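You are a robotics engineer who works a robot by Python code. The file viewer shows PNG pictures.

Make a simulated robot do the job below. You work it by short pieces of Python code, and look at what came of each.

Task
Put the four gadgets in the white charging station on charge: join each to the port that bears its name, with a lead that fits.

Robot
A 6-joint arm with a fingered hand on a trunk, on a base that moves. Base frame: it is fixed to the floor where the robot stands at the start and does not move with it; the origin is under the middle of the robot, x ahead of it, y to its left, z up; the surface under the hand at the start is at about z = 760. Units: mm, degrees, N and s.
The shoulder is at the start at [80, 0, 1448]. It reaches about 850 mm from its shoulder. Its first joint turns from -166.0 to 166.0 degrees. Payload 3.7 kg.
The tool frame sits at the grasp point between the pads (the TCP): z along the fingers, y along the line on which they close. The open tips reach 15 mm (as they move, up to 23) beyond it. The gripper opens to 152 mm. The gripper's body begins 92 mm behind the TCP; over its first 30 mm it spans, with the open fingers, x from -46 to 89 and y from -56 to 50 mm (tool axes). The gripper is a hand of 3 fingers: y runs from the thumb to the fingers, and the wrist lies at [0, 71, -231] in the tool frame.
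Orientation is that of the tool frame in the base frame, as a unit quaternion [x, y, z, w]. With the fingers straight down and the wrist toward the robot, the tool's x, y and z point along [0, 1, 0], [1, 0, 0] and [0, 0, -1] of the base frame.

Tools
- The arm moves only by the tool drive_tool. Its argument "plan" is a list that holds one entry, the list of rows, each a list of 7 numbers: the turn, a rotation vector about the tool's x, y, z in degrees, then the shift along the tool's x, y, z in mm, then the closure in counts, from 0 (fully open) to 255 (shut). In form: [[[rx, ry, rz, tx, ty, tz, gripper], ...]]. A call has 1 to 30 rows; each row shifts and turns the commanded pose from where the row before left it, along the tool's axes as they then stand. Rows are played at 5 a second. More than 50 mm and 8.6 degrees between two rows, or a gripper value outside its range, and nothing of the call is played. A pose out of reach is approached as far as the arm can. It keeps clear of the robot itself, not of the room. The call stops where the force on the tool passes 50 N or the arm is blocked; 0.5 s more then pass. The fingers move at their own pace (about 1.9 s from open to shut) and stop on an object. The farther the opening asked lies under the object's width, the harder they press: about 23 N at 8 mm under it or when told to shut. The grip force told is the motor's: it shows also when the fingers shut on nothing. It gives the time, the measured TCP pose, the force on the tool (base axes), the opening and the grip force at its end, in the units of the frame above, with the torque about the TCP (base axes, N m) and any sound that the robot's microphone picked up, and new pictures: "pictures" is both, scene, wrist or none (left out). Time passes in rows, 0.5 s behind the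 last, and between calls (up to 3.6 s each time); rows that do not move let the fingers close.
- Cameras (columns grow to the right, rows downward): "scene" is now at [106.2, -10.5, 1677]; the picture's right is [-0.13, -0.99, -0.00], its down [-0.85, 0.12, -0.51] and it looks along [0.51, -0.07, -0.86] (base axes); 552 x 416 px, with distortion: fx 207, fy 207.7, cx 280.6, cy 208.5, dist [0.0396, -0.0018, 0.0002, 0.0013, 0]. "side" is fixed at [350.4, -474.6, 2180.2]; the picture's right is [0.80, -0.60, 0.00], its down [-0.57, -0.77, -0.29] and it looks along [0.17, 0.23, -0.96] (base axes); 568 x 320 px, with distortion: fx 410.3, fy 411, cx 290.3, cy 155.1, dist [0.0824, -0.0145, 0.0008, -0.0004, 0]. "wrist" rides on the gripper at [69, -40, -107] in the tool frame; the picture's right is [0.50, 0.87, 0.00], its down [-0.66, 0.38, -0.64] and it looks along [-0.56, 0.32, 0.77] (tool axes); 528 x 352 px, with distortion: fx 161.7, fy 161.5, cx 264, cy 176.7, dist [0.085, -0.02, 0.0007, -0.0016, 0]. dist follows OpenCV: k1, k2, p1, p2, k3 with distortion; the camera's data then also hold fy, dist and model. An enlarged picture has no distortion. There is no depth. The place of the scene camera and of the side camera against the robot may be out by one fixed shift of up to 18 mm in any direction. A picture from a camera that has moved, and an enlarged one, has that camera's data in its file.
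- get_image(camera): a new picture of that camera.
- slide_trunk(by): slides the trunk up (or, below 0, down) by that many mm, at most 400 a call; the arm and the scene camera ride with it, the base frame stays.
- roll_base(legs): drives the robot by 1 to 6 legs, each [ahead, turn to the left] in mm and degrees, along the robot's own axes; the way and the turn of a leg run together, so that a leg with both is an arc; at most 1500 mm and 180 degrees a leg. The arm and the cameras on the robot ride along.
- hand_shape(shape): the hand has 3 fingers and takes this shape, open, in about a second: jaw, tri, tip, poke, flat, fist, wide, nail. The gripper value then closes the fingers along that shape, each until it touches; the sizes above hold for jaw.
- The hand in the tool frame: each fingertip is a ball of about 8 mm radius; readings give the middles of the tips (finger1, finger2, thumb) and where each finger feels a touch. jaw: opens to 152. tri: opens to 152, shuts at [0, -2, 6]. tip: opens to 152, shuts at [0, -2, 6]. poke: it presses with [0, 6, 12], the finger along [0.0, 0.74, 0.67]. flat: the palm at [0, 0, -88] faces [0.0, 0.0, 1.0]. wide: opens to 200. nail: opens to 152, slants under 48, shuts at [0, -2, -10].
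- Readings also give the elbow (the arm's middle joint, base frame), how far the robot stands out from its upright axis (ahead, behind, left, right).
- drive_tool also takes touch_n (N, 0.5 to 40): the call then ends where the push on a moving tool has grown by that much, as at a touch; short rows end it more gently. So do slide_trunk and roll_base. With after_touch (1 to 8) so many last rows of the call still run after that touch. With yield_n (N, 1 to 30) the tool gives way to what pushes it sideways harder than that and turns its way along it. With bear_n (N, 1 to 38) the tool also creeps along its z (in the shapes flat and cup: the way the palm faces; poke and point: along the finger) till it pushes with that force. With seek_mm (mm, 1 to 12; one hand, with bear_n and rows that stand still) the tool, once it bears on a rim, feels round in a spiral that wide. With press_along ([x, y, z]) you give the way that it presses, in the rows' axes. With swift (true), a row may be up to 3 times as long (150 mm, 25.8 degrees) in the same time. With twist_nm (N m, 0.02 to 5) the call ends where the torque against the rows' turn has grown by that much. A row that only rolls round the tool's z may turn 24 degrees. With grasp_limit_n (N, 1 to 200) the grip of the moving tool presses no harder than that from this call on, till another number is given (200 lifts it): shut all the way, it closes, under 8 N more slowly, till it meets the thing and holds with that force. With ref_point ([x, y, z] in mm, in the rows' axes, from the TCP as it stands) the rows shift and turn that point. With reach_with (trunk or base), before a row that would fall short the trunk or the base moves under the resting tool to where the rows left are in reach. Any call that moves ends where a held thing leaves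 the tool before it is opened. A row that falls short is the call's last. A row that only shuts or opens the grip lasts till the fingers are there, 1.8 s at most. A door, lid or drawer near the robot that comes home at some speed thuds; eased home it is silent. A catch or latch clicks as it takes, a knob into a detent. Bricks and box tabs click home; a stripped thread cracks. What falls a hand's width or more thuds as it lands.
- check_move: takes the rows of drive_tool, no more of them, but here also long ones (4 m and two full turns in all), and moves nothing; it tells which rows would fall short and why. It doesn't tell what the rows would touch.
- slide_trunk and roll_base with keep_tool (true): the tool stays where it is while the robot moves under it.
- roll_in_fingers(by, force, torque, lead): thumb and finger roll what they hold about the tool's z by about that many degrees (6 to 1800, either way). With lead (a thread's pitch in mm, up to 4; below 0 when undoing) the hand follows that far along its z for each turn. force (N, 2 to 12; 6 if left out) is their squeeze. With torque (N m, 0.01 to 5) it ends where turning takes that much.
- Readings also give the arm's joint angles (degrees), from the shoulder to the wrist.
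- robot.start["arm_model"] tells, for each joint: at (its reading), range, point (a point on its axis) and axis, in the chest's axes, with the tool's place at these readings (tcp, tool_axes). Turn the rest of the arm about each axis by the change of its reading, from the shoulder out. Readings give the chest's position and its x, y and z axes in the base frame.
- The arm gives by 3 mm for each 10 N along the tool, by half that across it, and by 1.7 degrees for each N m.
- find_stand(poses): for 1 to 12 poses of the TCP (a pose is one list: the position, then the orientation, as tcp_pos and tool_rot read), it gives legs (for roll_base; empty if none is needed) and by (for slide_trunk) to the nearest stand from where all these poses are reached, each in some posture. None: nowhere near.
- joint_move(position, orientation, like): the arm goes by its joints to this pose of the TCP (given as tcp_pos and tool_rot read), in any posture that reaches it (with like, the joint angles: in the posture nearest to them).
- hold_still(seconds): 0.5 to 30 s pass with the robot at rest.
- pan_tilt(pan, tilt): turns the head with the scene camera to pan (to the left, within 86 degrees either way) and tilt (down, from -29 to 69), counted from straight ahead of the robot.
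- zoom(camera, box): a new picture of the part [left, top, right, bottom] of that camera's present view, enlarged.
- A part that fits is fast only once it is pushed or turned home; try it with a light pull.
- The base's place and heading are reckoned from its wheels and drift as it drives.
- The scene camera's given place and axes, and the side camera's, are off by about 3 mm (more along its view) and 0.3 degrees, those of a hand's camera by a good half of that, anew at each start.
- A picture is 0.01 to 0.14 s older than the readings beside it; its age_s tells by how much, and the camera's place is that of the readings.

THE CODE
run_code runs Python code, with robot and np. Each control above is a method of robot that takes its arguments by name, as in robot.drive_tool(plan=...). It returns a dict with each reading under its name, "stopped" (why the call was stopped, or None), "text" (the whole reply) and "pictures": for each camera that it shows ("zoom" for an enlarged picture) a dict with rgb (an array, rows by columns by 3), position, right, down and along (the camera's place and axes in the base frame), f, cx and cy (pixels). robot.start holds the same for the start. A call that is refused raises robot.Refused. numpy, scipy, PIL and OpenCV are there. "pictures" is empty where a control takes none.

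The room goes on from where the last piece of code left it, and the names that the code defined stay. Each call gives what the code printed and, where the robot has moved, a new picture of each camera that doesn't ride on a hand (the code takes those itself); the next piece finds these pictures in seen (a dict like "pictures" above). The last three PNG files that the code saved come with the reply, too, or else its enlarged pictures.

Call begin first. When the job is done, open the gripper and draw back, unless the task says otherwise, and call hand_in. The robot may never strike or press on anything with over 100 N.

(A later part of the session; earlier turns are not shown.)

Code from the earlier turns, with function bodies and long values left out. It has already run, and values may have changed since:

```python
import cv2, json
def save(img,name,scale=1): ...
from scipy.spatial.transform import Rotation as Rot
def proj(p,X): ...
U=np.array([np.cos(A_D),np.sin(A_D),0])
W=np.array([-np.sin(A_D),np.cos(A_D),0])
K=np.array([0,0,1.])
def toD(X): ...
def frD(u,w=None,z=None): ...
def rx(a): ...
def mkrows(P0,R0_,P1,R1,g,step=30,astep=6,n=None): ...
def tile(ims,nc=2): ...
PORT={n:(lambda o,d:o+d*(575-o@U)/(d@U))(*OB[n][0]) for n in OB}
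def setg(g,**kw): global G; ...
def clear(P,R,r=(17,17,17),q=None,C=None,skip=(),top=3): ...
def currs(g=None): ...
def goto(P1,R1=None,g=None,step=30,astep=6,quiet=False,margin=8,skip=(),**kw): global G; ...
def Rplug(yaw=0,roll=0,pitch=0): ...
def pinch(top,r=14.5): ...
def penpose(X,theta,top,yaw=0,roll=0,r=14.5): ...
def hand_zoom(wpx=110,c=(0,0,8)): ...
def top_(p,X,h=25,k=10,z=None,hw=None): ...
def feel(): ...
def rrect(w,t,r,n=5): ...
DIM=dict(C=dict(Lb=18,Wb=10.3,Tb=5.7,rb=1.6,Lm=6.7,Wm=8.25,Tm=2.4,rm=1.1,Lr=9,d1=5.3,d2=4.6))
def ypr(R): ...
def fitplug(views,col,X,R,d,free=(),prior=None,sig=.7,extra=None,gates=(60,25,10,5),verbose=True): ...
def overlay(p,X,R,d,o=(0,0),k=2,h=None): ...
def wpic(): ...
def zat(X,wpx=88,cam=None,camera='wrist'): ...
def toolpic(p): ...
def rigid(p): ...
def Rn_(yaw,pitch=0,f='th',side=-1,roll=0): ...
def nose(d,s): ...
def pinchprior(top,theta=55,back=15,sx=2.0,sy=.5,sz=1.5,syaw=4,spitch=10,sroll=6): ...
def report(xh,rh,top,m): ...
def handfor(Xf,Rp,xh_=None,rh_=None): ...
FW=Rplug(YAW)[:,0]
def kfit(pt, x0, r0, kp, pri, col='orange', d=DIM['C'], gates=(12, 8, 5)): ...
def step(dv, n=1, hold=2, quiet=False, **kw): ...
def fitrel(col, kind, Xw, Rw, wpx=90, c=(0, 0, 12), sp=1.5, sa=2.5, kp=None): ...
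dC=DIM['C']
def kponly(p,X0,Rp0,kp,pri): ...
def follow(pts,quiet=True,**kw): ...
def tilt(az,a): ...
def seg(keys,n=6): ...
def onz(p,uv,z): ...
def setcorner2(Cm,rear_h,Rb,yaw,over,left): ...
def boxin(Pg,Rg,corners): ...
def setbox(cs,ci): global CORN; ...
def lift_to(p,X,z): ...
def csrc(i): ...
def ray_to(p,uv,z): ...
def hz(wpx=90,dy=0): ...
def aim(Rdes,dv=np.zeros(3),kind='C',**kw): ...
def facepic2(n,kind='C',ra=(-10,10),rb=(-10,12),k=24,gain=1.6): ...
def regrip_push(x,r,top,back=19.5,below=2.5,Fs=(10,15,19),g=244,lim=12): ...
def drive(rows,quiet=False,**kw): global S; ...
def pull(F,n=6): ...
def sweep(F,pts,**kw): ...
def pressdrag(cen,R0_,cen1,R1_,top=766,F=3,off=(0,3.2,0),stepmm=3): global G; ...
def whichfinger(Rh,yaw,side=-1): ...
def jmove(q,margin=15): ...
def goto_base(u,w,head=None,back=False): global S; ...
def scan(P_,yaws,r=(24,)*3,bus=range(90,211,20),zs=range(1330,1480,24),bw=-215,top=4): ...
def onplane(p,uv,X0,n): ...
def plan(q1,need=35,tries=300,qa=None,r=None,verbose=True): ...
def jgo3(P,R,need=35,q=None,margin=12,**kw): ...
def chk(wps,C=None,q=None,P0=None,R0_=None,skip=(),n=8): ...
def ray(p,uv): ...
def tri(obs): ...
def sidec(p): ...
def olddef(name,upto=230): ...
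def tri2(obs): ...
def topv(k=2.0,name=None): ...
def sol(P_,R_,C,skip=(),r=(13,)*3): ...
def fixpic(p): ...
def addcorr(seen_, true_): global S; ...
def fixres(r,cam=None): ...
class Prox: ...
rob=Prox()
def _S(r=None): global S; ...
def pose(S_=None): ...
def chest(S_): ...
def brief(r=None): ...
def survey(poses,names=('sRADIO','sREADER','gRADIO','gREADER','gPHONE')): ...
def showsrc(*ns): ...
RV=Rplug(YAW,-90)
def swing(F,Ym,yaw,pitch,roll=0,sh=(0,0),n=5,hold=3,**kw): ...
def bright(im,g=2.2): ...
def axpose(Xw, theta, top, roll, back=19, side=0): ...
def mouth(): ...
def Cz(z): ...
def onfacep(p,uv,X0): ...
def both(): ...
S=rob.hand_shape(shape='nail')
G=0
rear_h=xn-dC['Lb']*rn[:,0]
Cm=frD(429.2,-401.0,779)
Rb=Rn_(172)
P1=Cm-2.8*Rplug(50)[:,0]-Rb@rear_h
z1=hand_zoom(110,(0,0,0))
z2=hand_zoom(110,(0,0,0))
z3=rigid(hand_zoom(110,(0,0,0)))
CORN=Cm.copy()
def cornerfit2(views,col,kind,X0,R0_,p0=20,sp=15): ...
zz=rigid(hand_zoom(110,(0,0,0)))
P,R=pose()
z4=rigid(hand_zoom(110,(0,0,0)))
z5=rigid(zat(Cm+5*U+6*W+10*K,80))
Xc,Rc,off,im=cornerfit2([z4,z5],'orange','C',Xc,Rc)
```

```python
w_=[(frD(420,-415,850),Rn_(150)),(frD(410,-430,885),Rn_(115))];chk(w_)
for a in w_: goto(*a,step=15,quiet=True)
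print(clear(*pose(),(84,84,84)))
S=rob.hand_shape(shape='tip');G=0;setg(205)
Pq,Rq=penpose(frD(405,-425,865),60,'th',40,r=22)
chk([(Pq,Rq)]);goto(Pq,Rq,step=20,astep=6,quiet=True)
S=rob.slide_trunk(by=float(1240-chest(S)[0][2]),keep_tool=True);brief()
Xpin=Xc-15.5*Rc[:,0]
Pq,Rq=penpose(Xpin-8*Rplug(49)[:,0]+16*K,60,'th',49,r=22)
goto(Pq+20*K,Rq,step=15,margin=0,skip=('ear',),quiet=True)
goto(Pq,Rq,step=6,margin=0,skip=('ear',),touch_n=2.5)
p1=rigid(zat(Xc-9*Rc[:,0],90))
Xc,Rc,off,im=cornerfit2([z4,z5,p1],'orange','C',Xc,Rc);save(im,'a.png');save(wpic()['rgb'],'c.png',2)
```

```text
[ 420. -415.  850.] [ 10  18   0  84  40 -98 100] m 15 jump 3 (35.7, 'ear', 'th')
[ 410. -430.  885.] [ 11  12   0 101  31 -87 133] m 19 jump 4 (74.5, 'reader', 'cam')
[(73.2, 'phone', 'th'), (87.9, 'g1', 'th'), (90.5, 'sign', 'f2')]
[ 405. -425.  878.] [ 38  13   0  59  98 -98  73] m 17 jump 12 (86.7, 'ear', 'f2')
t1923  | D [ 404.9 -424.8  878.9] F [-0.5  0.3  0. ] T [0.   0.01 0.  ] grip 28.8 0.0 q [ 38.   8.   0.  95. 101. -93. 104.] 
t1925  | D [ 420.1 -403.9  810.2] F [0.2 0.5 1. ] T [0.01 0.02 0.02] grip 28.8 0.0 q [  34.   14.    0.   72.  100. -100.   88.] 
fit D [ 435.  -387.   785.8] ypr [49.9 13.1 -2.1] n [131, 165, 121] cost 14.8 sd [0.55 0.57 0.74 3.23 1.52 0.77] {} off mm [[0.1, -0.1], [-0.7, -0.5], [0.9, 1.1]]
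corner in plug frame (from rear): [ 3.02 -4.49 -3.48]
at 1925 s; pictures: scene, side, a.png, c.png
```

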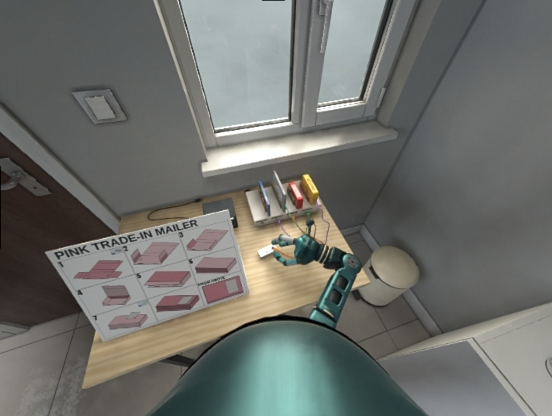

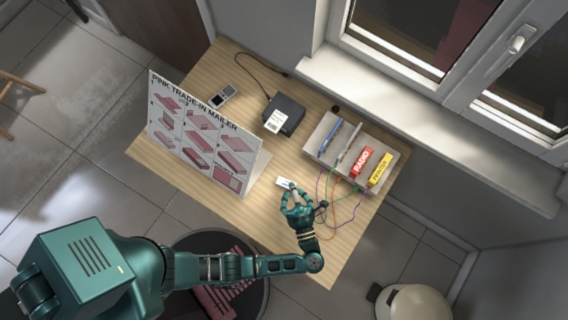

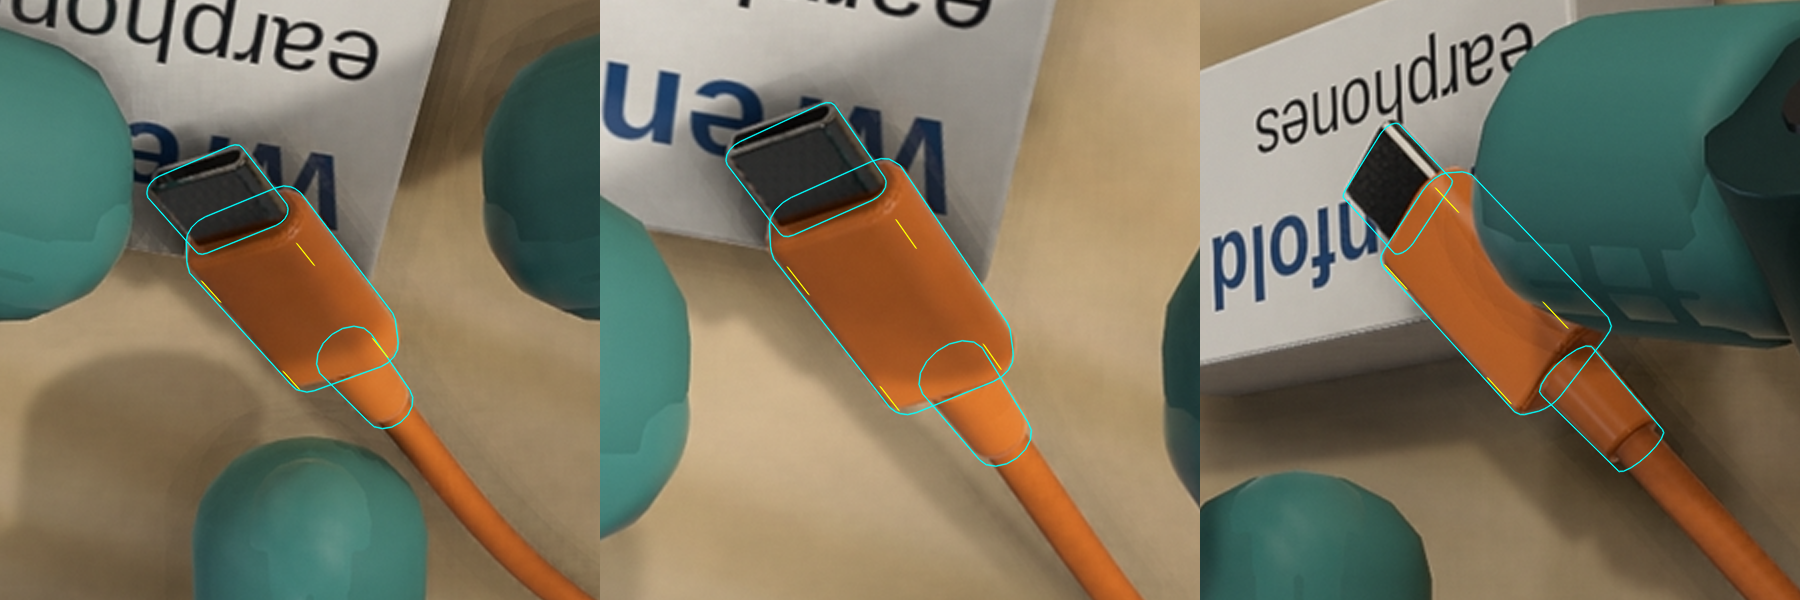

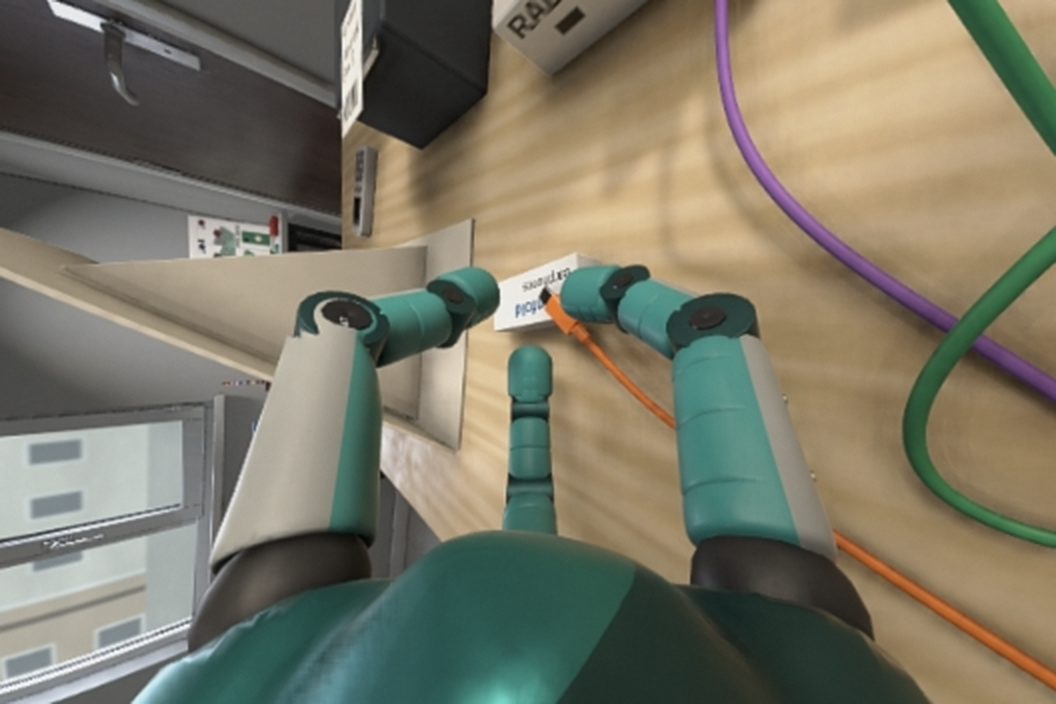

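```python
Xpin=Xc-15.8*Rc[:,0];print(toD(Xpin));Xpin[2]-=.3
Pg,Rg=penpose(Xpin,62,'th',49.5,r=14.5)
goto(Pg+6*K-2*Rg[:,2],Rg,step=5,margin=0,skip=('ear',),touch_n=2.5,quiet=True)
goto(Pg,Rg,step=2,margin=0,skip=('ear',),touch_n=2.5)
x,r,pt,im=fitrel('orange','C',Xc,Rc);e=r.T@(pinch('th')-x);print('pinch in plug frame',e,'ypr',ypr(pose()[1]@r));save(im,'a.png');feel()
```

```text
[ 425.05 -398.77  782.18]
t1928  | D [ 422.9 -398.1  791.6] F [-0.   0.4  0.8] T [ 0.04 -0.    0.02] grip 28.8 0.1 q [  33.   16.    0.   64.  100. -101.   81.] 
pinch in plug frame [-14.72   1.84  -0.78] ypr [49.91 12.71 -4.35]
tips [[19.7, 11.4, 6.0], [-19.1, 11.2, 6.2], [0.4, -22.6, 5.6]] touch None
  tipsD [[437.9, -410.9, 778.7], [408.4, -385.7, 778.8], [433.2, -386.4, 808.9]]  touchD []
at 1928 s; pictures: scene, side, a.png
```

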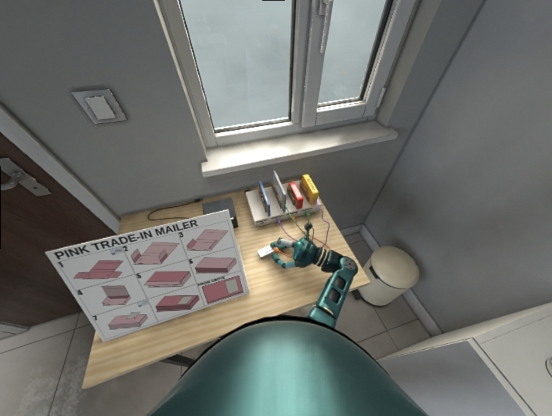

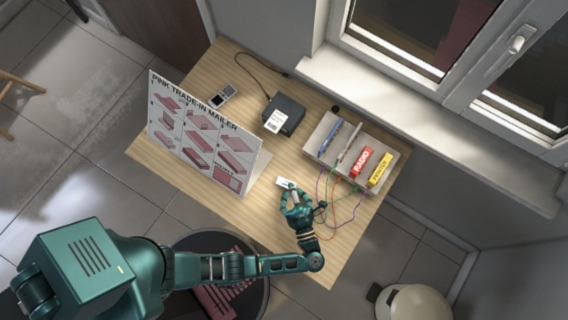

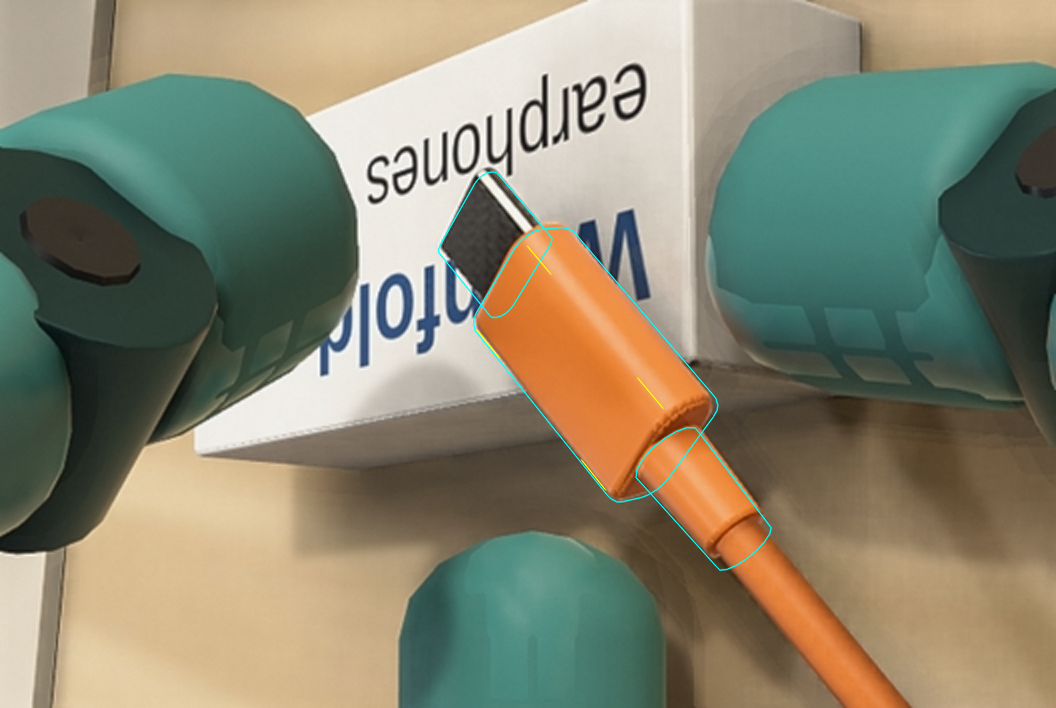

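```python
Rp=Rplug(49.5);step(Rp@np.array([-1.4,-1.8,0.2]),2,2,True)
setg(240,grasp_limit_n=8);drive([[0,0,0,0,0,0,G]]*3);feel()
i1=hz(90)
step(10*K+Rp@np.array([-2,0,0]),4,2);feel()
setg(244,grasp_limit_n=11);drive([[0,0,0,0,0,0,G]]*5);feel()
P,R=pose();goto(P+[0,0,30]+Rp@np.array([3,0,0]),R,step=6,margin=0,quiet=True)
pz=hz(90);pt=toolpic(pz)
save(i1['rgb'],'a.png',2);save(pz['rgb'],'b.png',2)
```

```text
t1931  | D [ 423.3 -399.9  792.4] F [ 0.4 -0.8  0.6] T [0.02 0.02 0.02] grip 8.0 0.0 q [  33.   16.    0.   64.  100. -102.   81.] mean F [-0.1 -0.1 -0. ]
tips [[12.3, 6.8, 7.1], [-12.5, 7.1, 6.9], [-0.1, -13.5, 5.6]] touch [[4.5, 6.9, 7.0], [-4.7, 7.8, 7.9], None]
  tipsD [[434.7, -405.5, 783.1], [415.5, -389.8, 782.9], [430.5, -391.2, 801.7]]  touchD [[428.6, -400.6, 783.0], [421.8, -394.4, 781.8], None]
t1933  | D [ 423.  -402.4  801.6] F [0.2 0.2 0.4] T [-0.03  0.02  0.  ] grip 8.7 0.0 q [  33.   15.    0.   66.  100. -101.   84.] mean F [-0.3 -0.3 -0.4]
tips [[12.6, 7.2, 5.7], [-11.1, 6.3, 7.2], [-0.1, -13.5, 5.6]] touch [[5.8, 7.4, 7.5], [-5.0, 7.9, 7.7], None]
  tipsD [[433.7, -409.3, 792.6], [416.6, -392.7, 792.6], [430.1, -393.7, 810.9]]  touchD [[429.4, -403.8, 791.5], [421.1, -396.9, 791.0], None]
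t1935  | D [ 423.  -402.4  801.6] F [-0.  -0.1  0.5] T [-0.02  0.02  0.  ] grip 6.5 0.0 q [  33.   16.    0.   66.  100. -101.   83.] mean F [0.2 0.  0.1]
tips [[11.0, 5.9, 6.9], [-10.9, 5.3, 7.0], [0.6, -10.6, 5.8]] touch [[5.2, 6.8, 6.7], [-5.1, 7.4, 7.7], None]
  tipsD [[433.5, -407.0, 793.2], [417.0, -392.6, 793.6], [429.9, -395.1, 808.2]]  touchD [[428.7, -403.7, 792.5], [421.2, -396.6, 791.4], None]
at 1937 s; pictures: scene, side, a.png, b.png
```

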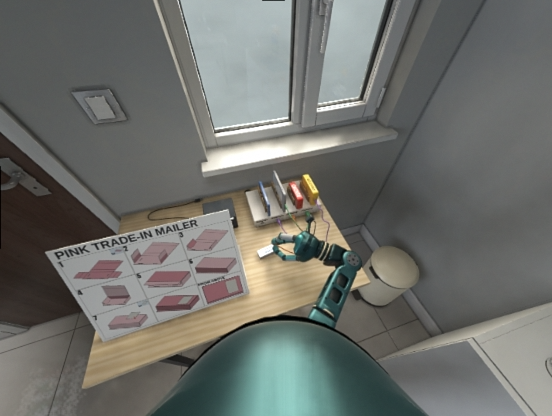

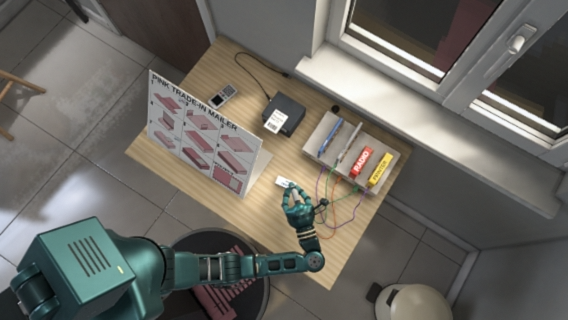

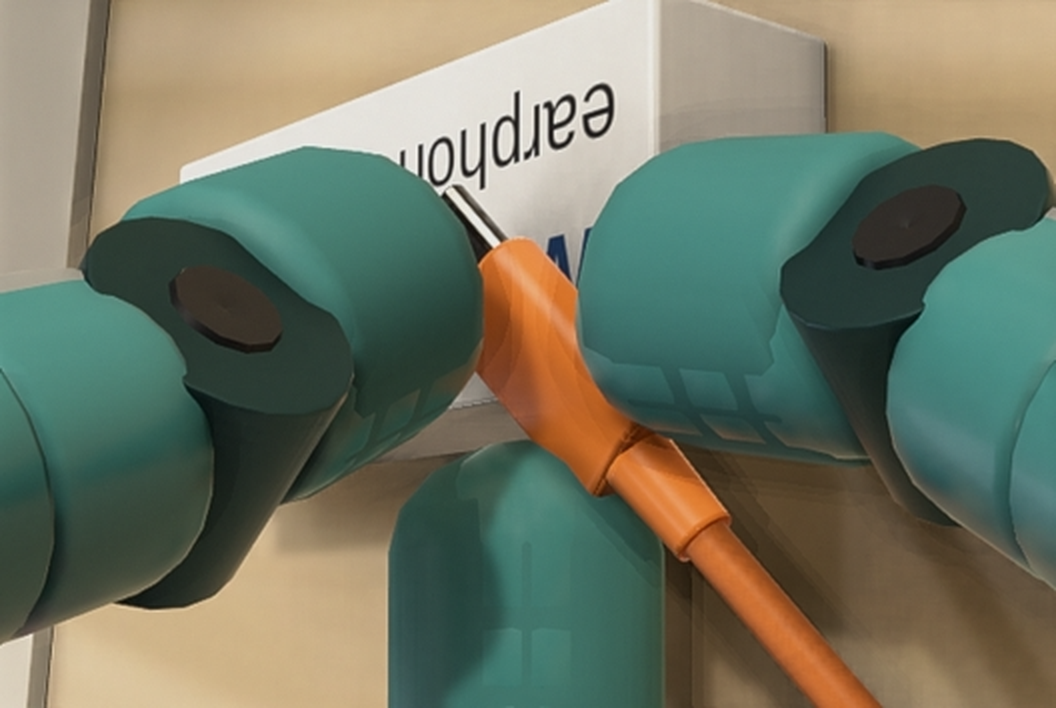

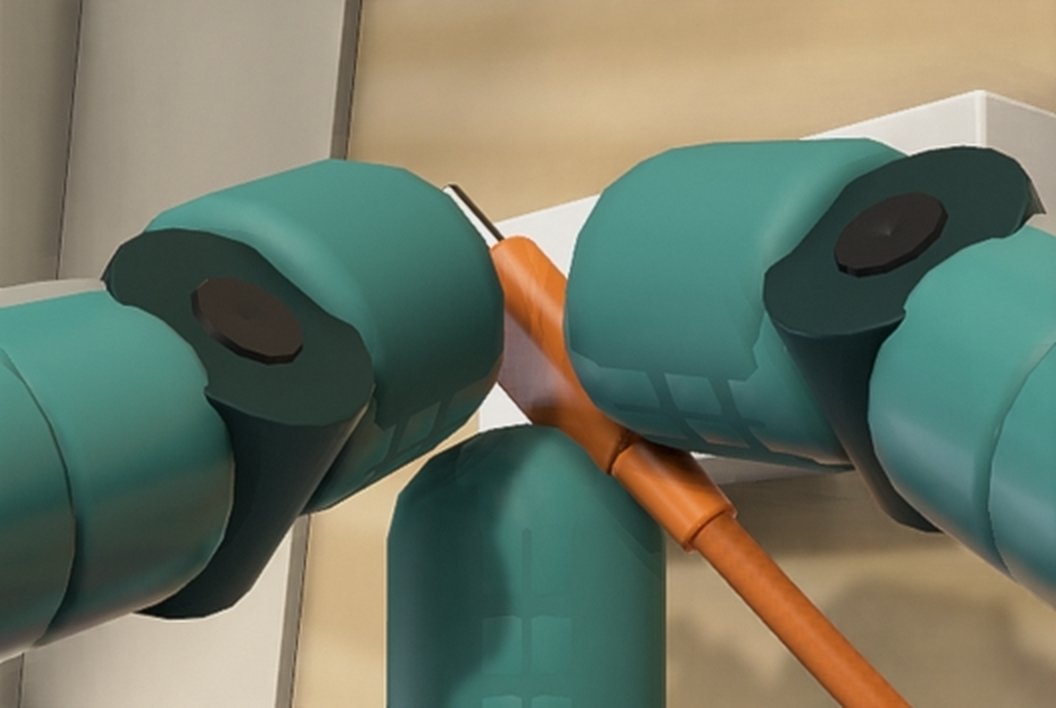

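```python
P,R=pose()
Pb=frD(423.3,-399.9,792.4)+Rp@np.array([0,-2.5,0])
goto(Pb+10*K,R,step=5,margin=-5,skip=('ear',),quiet=True)
goto(Pb-2.5*K,R,step=1,margin=-5,skip=('ear',),touch_n=1.3);feel()
i0=hz(90)['rgb']
setg(228,grasp_limit_n=200);drive([[0,0,0,0,0,0,G]]*3,True);i1=hz(90)['rgb']
setg(208);drive([[0,0,0,0,0,0,G]]*3,True)
za=rigid(hz(100))
Xc,Rc,off,im=cornerfit2([za],'orange','C',Xc+Rp@np.array([0,-2.5,0]),Rc,p0=13,sp=6)
save(tile([i0,i1]),'b.png',1.3);save(overlay(za,Xc,Rc,dC),'a.png');feel()
P,R=pose();print('pinch in plug frame',Rc.T@(P+R@pinch('th')-Xc))
```

```text
t1941 STOP: stopped in row 9: the force on the tool changed by as much as was aske | D [ 425.8 -401.5  796.6] F [-0.4 -0.7  0.2] T [ 0.03 -0.   -0.03] grip 6.1 0.2 q [  33.   16.    0.   64.  100. -101.   82.] 
tips [[9.3, 4.6, 6.0], [-8.6, 5.6, 5.5], [0.6, -10.6, 5.8]] touch [[2.7, 7.0, 7.9], [-3.8, 7.8, 11.7], None]
  tipsD [[434.9, -405.1, 789.7], [420.7, -394.3, 789.0], [432.8, -394.1, 803.2]]  touchD [[430.2, -400.5, 786.7], [427.2, -394.0, 784.2], None]
fit D [ 438.3 -386.   786.7] ypr [46.8 13.9 -5.2] n [175] cost 6.6 sd [0.38 0.82 0.95 4.37 2.76 2.13] {} off mm [[-0.0, 0.0]]
corner in plug frame (from rear): [ 0.1  -3.26 -3.64]
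tips [[19.4, 11.5, 5.4], [-19.0, 10.9, 5.7], [0.2, -22.9, 6.3]] touch None
  tipsD [[440.4, -414.2, 783.6], [411.4, -389.1, 784.0], [436.6, -388.8, 813.5]]  touchD []
pinch in plug frame [-17.05  -1.74   4.5 ]
at 1944 s; pictures: scene, side, b.png, a.png
```

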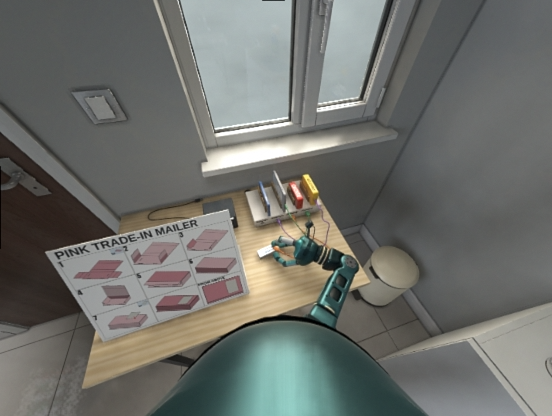

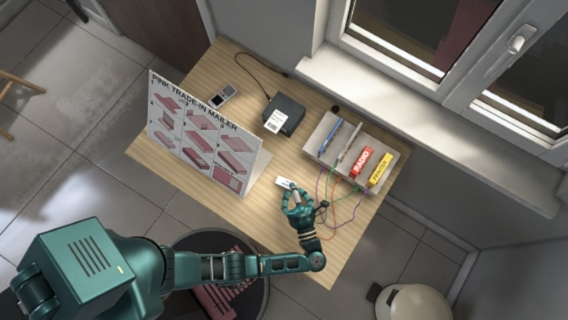

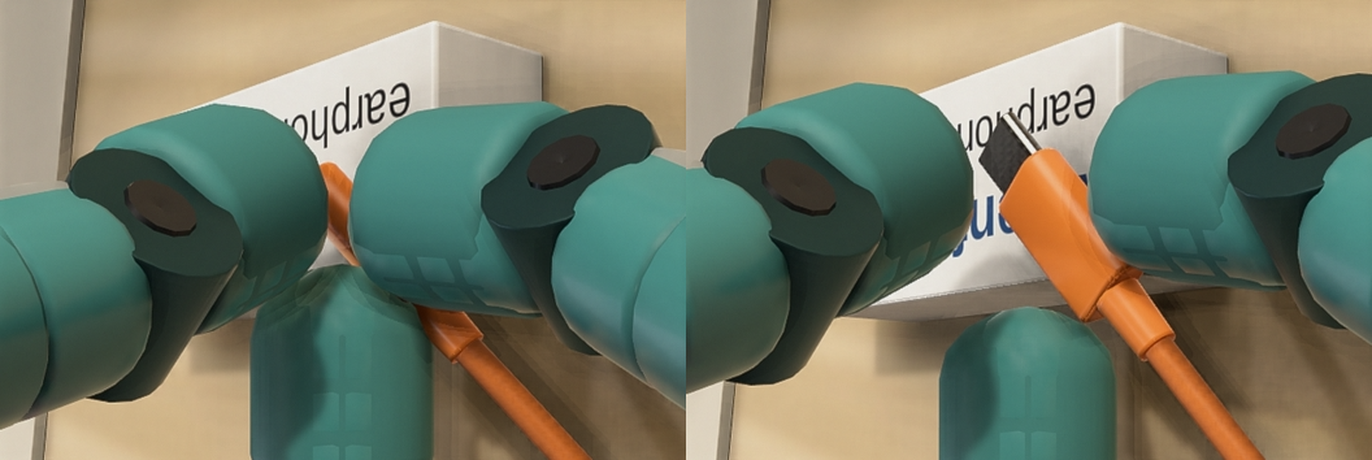

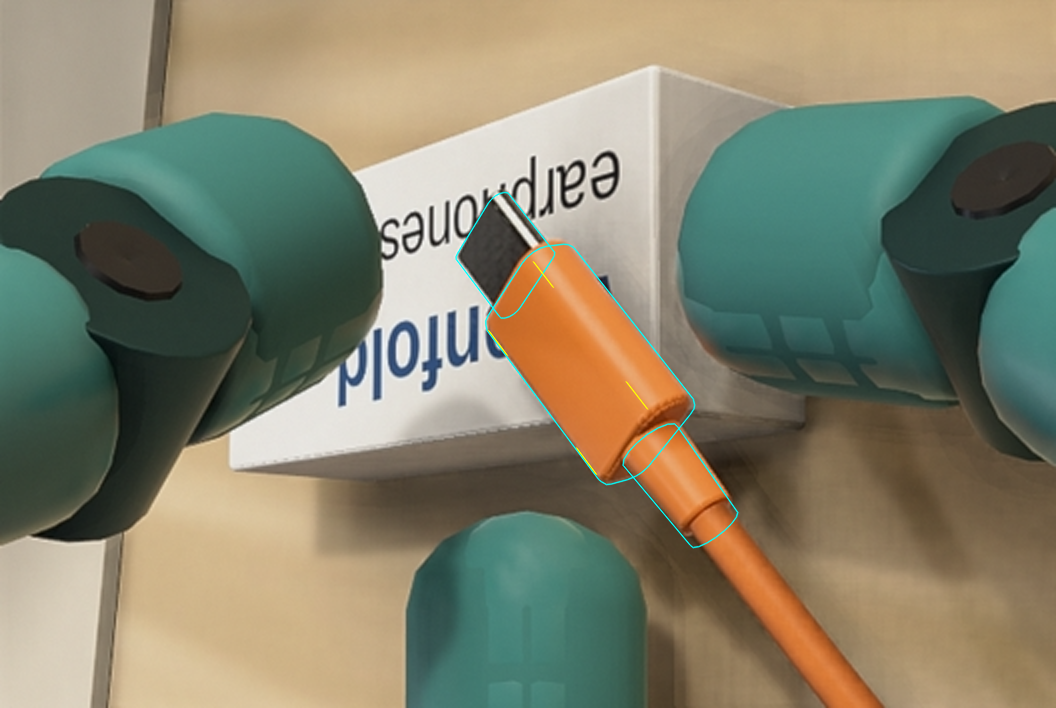

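```python
pts={nm:toD(onz(za,(np.array(uv)+.5)/2-.5,z)) for nm,uv,z in (('Ctop',(657,66),779),('Btop',(231,467),779),('Abot',(802,427),760),('Bbot',(372,478),760))}
for k,v in pts.items(): print(k,v.round(1))
CORN=frD(*pts['Abot'][:2],779)
Xc,Rc,off,im=cornerfit2([za],'orange','C',Xc,Rc,p0=13,sp=6)
Rp=Rplug(ypr(Rc)[0]);P,R=pose();e=Rc.T@(P+R@pinch('th')-Xc);print(e)
dv=Rc@(np.array([-16.0,0,-2.6])-e);print(Rp.T@dv)
step(dv,6,2,touch_n=2.5)
x,r,pt,im=fitrel('orange','C',Xc,Rc,sp=1.0);e=r.T@(pinch('th')-x);print('pinch in plug frame',e,'ypr',ypr(pose()[1]@r));save(im,'a.png');feel()
```

```text
Ctop [ 458.3 -390.7  779. ]
Btop [ 416.7 -327.4  779. ]
Abot [ 429.2 -396.   760. ]
Bbot [ 416.9 -328.9  760. ]
fit D [ 438.4 -385.7  786.4] ypr [46.6 14.1 -4.8] n [175] cost 7.0 sd [0.39 0.87 0.99 4.84 2.87 2.2 ] {} off mm [[-0.0, 0.0]]
corner in plug frame (from rear): [ 3.41 -0.12 -3.8 ]
[-17.2   -2.01   4.91]
[ 3.03  1.38 -7.13]
t1946  | D [ 427.5 -398.6  789.7] F [ 0.1 -0.7  0.1] T [-0.01 -0.04  0.04] grip 28.2 0.1 q [  32.   16.    0.   62.  100. -101.   80.] mean F [-0.1  0.4  0.1]
pinch in plug frame [-15.44   0.08  -2.18] ypr [46.85 13.62 -5.71]
tips [[19.4, 11.5, 5.4], [-19.0, 10.9, 5.7], [0.2, -22.9, 6.3]] touch None
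  tipsD [[442.0, -411.6, 777.0], [412.9, -386.5, 777.4], [438.2, -386.2, 806.9]]  touchD []
at 1946 s; pictures: scene, side, a.png
```

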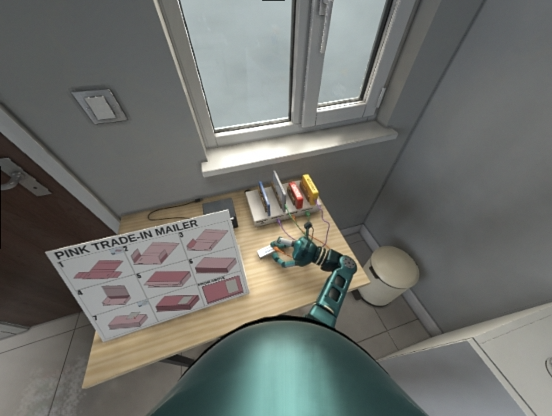

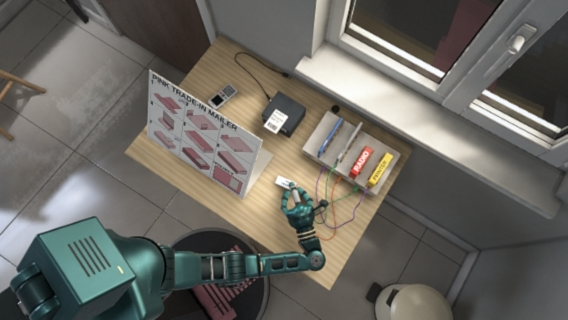

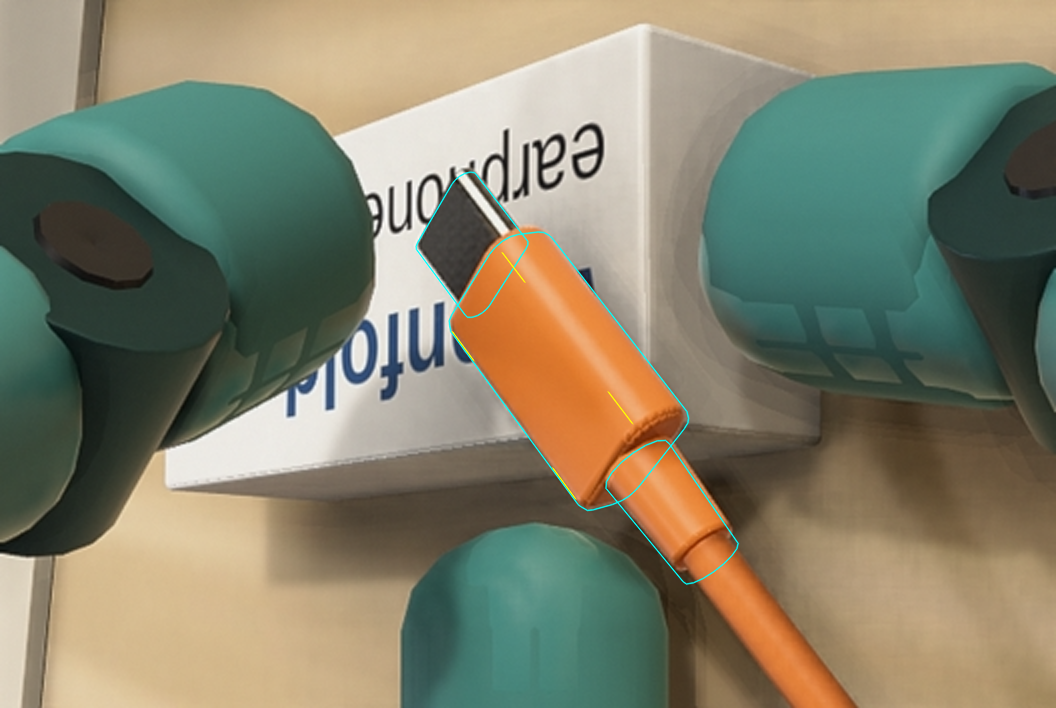

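```python
step(Rp@np.array([-.7,0,-.3]),1,1,True)
setg(242,grasp_limit_n=8);drive([[0,0,0,0,0,0,G]]*4);feel()
if S['grip_force']<5: setg(255,grasp_limit_n=8);drive([[0,0,0,0,0,0,G]]*4);feel()
i1=hz(90)
step(10*K+Rp@np.array([-2,0,0]),4,2);feel()
setg(max(G,246),grasp_limit_n=11);drive([[0,0,0,0,0,0,G]]*5);feel()
P,R=pose();goto(P+[0,0,30]+Rp@np.array([3,0,0]),R,step=6,margin=0,quiet=True)
pz=hz(90);pt=toolpic(pz)
save(i1['rgb'],'a.png',2);save(pz['rgb'],'b.png',2)
```

```text
t1949  | D [ 426.5 -399.6  789.6] F [0.3 0.5 0.6] T [ 0.03 -0.   -0.01] grip 11.6 8.0 q [  33.   16.    0.   62.  100. -101.   80.] mean F [-0.   0.1 -0.1]
tips [[9.4, 6.2, 5.4], [-10.4, 6.3, 4.2], [0.3, -9.5, 5.0]] touch [[4.9, 3.7, 3.8], [-5.8, 5.3, 3.8], [1.8, -2.6, 6.5]]
  tipsD [[434.9, -404.3, 781.6], [419.0, -392.4, 782.0], [432.4, -393.0, 795.6]]  touchD [[431.3, -401.6, 784.6], [422.6, -395.2, 783.1], [432.4, -395.5, 788.8]]
t1951  | D [ 425.7 -400.6  800. ] F [0.3 0.5 0.1] T [0.   0.   0.03] grip 12.4 7.9 q [  33.   16.    0.   65.  100. -101.   83.] mean F [-0.1  0.1  0.1]
tips [[9.4, 6.2, 5.4], [-11.2, 6.0, 4.8], [0.3, -9.5, 5.0]] touch [[4.9, 4.2, 3.4], [-4.9, 5.3, 4.4], [1.6, -2.6, 6.8]]
  tipsD [[434.1, -405.2, 792.0], [418.0, -392.3, 792.4], [431.6, -394.0, 806.0]]  touchD [[430.1, -403.0, 794.7], [422.8, -396.4, 793.2], [431.6, -396.1, 799.1]]
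t1953  | D [ 425.8 -400.6  800.1] F [ 0.6 -0.3 -0.7] T [-0.02  0.03  0.  ] grip 10.7 11.2 q [  33.   16.    0.   65.  100. -101.   83.] mean F [-0.3  0.  -0.1]
tips [[9.4, 6.2, 5.4], [-9.9, 5.9, 4.9], [0.7, -8.4, 3.4]] touch [[4.7, 4.8, 4.1], [-4.6, 4.2, 4.0], [1.5, -3.0, 7.4]]
  tipsD [[434.2, -405.3, 792.1], [419.2, -393.1, 792.6], [430.8, -395.8, 805.9]]  touchD [[430.3, -402.6, 793.9], [423.3, -396.5, 794.5], [432.0, -395.5, 799.3]]
at 1955 s; pictures: scene, side, a.png, b.png
```

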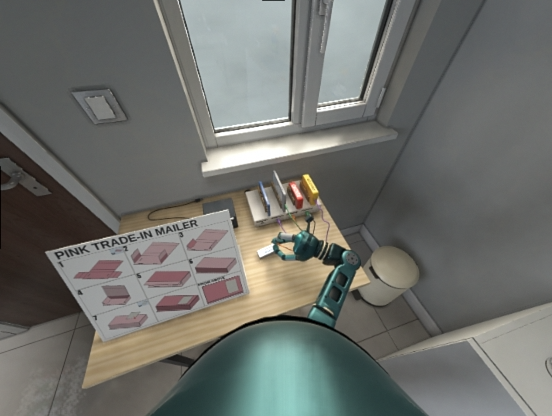

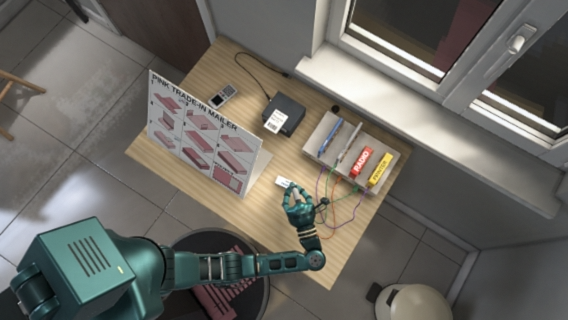

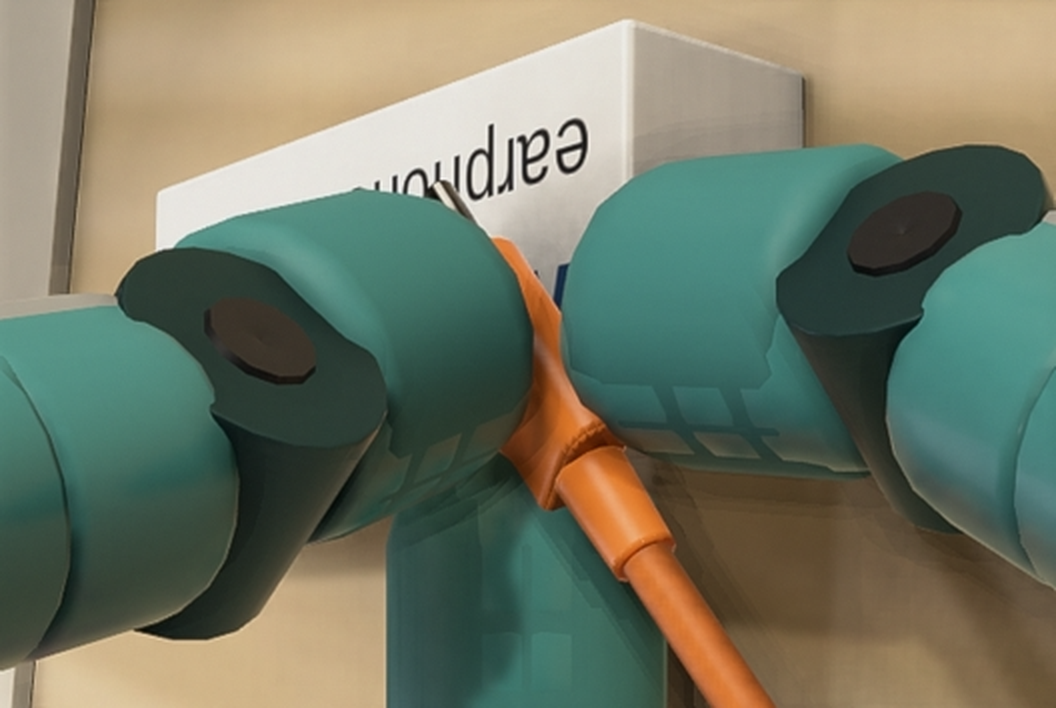

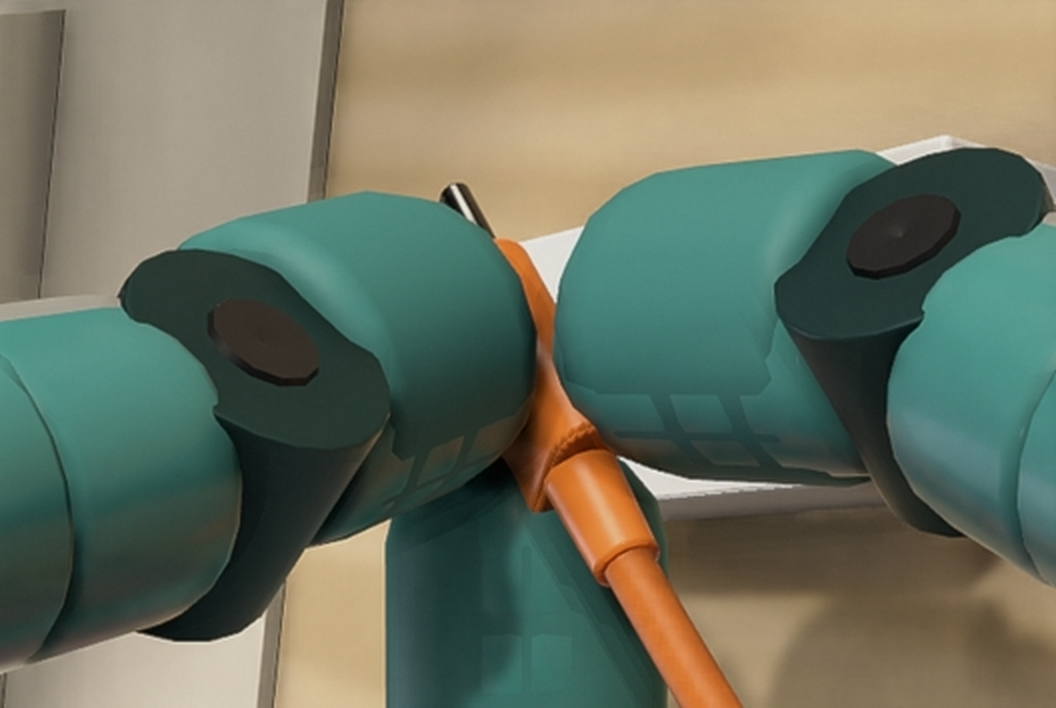

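```python
x0,r0,pri,m=pinchprior('th',60,15.5,syaw=4,sroll=20,sz=3)
xh,rh=kfit(pt,x0,r0,[(nose(dC,-1),np.array([453,185])/2),((-27.6,0,0),np.array([628,563])/2)],pri,'orange')
report(xh,rh,'th',m);print(xh)
im=overlay(pt,xh,rh,dC)
def rearface(im,p,X,R,d,k=2,col=(255,255,0)):
    q=rrect(d['Wb']-.6,d['Tb']-.6,d['rb']-.2);q=np.array(q);Q=X+np.c_[np.full(len(q),-d['Lb']),q]@R.T
    cv2.polylines(im,[np.int32((proj(p,Q)+.5)*k-.5)],True,col,1,cv2.LINE_AA);return im
im=rearface(np.ascontiguousarray(im),pt,xh,rh,dC)
save(im[130:630,380:760],'a.png',2)
Yp=PORT['gPHONE']+frD(1.5,1,-1.5)
for z in (1240,1280):
  for back in (30,7,0):
    P1,R1=handfor(Yp-back*FW,RV);print(z,back,sol(P1,R1,Cz(z)),clear(P1,R1,currs())[:3])
```

```text
in hand: theta 63.7 yaw -2.5 roll -20.7 pinch in plug frame [-16.61  -0.08  -3.36] top tip [-10.8   -4.44   9.03]
[-0.32 -4.22 17.95]
1240 30 m51 q5 93 q6 -33 q7 17 c16ear [(17.9, 'ear', 'f2'), (26.0, 'phone', 'th'), (31.5, 'sign', 'palm')]
1240 7 m55 q5 94 q6 -31 q7 17 c2phon [(3.1, 'phone', 'th'), (25.1, 'ear', 'f2'), (25.2, 'station', 'f2')]
1240 0 m57 q5 94 q6 -31 q7 16 c-2phon [(-3.5, 'phone', 'th'), (22.0, 'station', 'f2'), (27.6, 'ear', 'f2')]
1280 30 m57 q5 106 q6 -34 q7 2 c16ear [(17.9, 'ear', 'f2'), (26.0, 'phone', 'th'), (31.5, 'sign', 'palm')]
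1280 7 m55 q5 108 q6 -33 q7 0 c2phon [(3.1, 'phone', 'th'), (25.1, 'ear', 'f2'), (25.2, 'station', 'f2')]
1280 0 m55 q5 108 q6 -33 q7 0 c-2phon [(-3.5, 'phone', 'th'), (22.0, 'station', 'f2'), (27.6, 'ear', 'f2')]
at 1955 s; pictures: a.png
```

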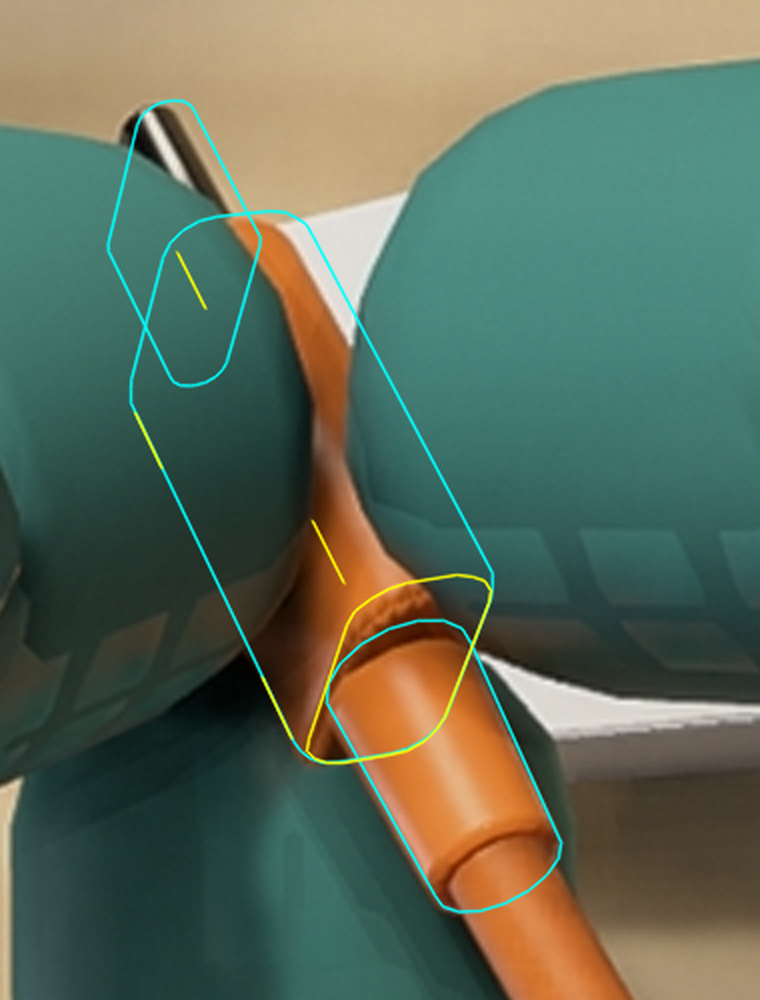

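```python
outs=[];ims_=[]
kp=[((7,-3.7,.5),(452,187)),((-27.6,0,0),(628,563)),((-18.6,0,0),(588,478)),((-18.4,3.9,2.6),(536,505))]
for ro in (-8,-14,-20):
    r0_=r0@rx(ro)
    pri2=lambda X,R_:np.r_[(R_.T@(m-X)-[-16,0,-3.5])/np.array([3,1.0,3]),np.degrees(Rot.from_matrix(r0_.T@R_).as_rotvec())/np.array([.3,10,5])]
    x_,r_=kponly(pt,xh,r0_,kp,pri2);report(x_,r_,'th',m);outs.append((x_,r_))
    im=rearface(np.ascontiguousarray(overlay(pt,x_,r_,dC)),pt,x_,r_,dC);ims_.append(im[150:620,410:690])
save(tile(ims_,3),'a.png',2)
```

```text
cost 16.0 [ 3.  2. 10.  4. -6. -8. -7.  1.]
in hand: theta 61.0 yaw -1.5 roll -8.1 pinch in plug frame [-16.31  -0.8   -3.29] top tip [-9.88 -2.43  9.45]
cost 12.5 [ 3.  1.  8.  4. -6. -8. -5.  2.]
in hand: theta 61.7 yaw -1.8 roll -14.1 pinch in plug frame [-16.39  -0.55  -3.25] top tip [-10.12  -3.49   9.33]
cost 10.4 [ 2.  1.  6.  4. -7. -9. -1.  3.]
in hand: theta 62.3 yaw -2.3 roll -20.1 pinch in plug frame [-16.52  -0.38  -3.17] top tip [-10.39  -4.58   9.12]
at 1955 s; pictures: a.png
```

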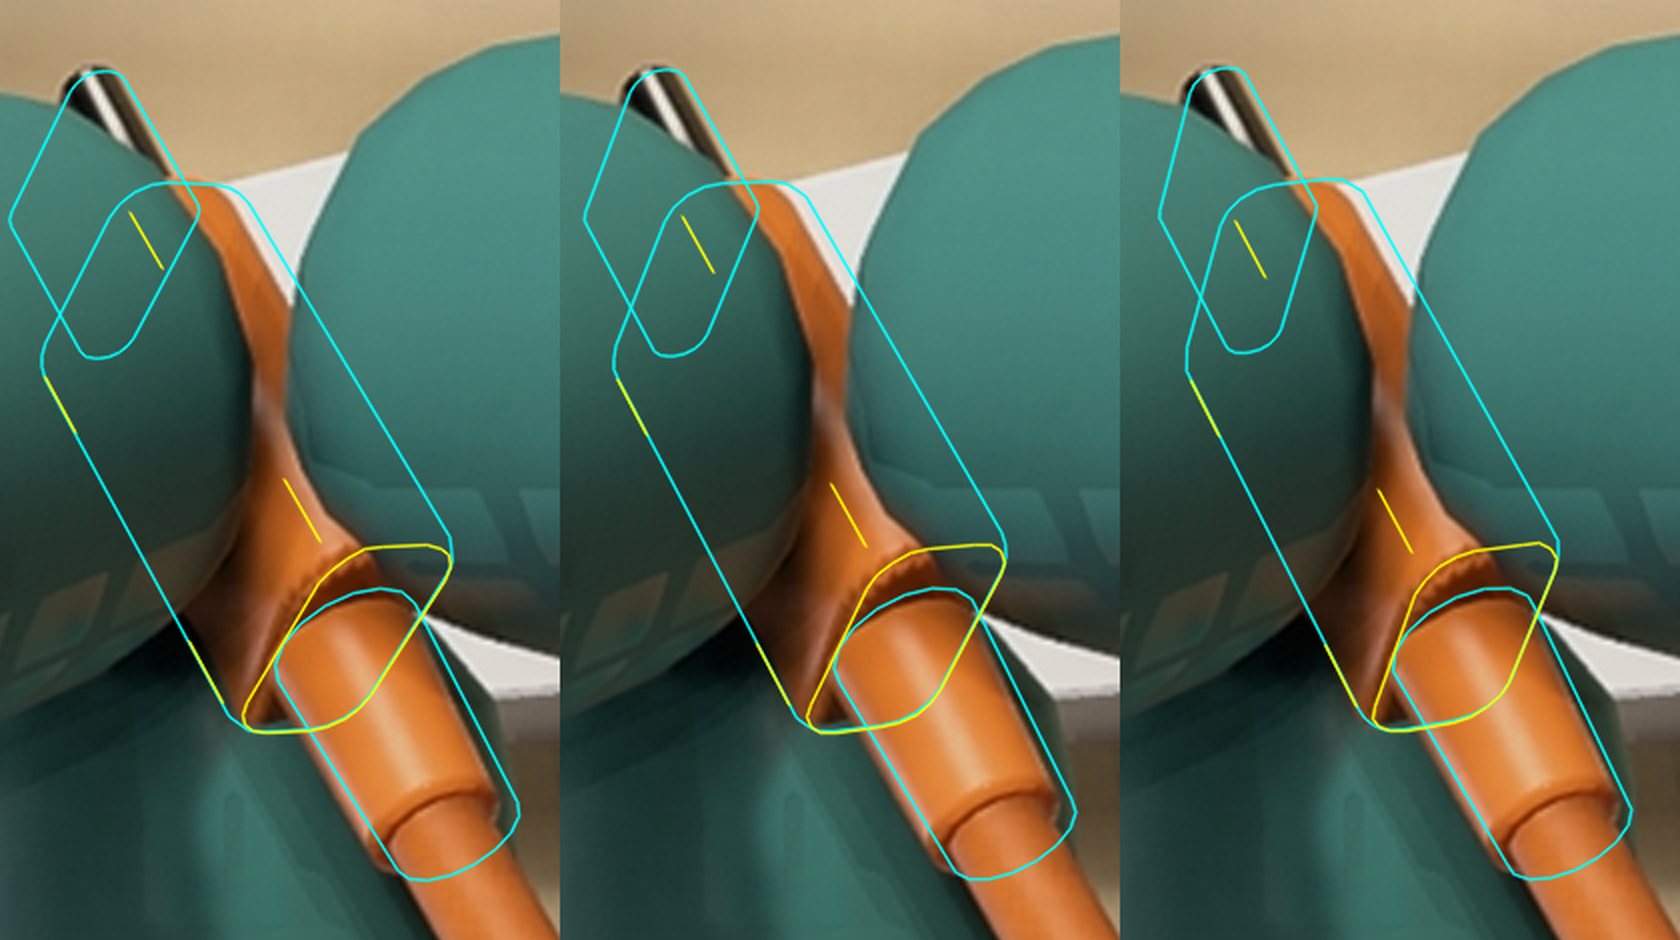

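```python
r0_=r0@rx(-18)
pri2=lambda X,R_:np.r_[(R_.T@(m-X)-[-16,0,-3.5])/np.array([3,1.0,3]),np.degrees(Rot.from_matrix(r0_.T@R_).as_rotvec())/np.array([.3,10,5])]
xh,rh=kponly(pt,xh,r0_,[((7,-3.7,.5),(450,187)),((-27.6,0,0),(626,563))],pri2);report(xh,rh,'th',m)
wps=[handfor(frD(470,-400,845),Rplug(28,-35)),handfor(Yp-65*FW+8*K,Rplug(8,-70)),handfor(Yp-48*FW+3*K,RV),handfor(Yp-22*FW,RV)]
chk(wps)
for i,(P1,R1) in enumerate(wps):
    goto(P1,R1,step=10 if i<3 else 6,astep=4.5,quiet=i<3,margin=2,**({'touch_n':3} if i==3 else {}))
pz=hz(90);pt=toolpic(pz);save(overlay(pt,xh,rh,dC),'b.png');feel();save(wpic()['rgb'],'c.png',2)
topv(2,'a.png')
```

```text
cost 0.1 [-0.  0.  0.  0.]
in hand: theta 63.2 yaw -1.5 roll -18.0 pinch in plug frame [-16.45   0.01  -3.89] top tip [-10.53  -3.88   8.6 ]
[ 454. -408.  849.] [ 29   1   0  94 101 -78  76] m 18 jump 4 (35.3, 'ear', 'f2')
[ 487. -410.  850.] [ 12  -8   0 102  96 -48  37] m 40 jump 6 (26.7, 'ear', 'f2')
[ 504. -406.  844.] [  2  -7   0  98  95 -33  14] m 45 jump 3 (15.9, 'ear', 'f2')
[ 530. -406.  841.] [  0  -3   0  93  96 -31  12] m 50 jump 1 (15.5, 'ear', 'f2')
t1962  | D [ 532.6 -407.1  839.9] F [-0.2 -0.5  0. ] T [-0.02  0.01 -0.01] grip 11.0 11.5 q [  1.  -3.   0.  92.  96. -32.  12.] 
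tips [[10.3, 6.0, 3.9], [-9.5, 5.3, 4.6], [0.2, -8.4, 3.8]] touch [[4.8, 2.0, 3.7], [-4.1, 3.4, 3.4], [2.3, -3.2, 6.5]]
  tipsD [[533.9, -417.1, 847.5], [534.1, -410.6, 828.7], [539.7, -401.5, 841.7]]  touchD [[535.3, -411.8, 843.3], [534.1, -410.2, 834.5], [539.9, -407.7, 841.9]]
at 1963 s; pictures: scene, side, b.png, c.png, a.png
```

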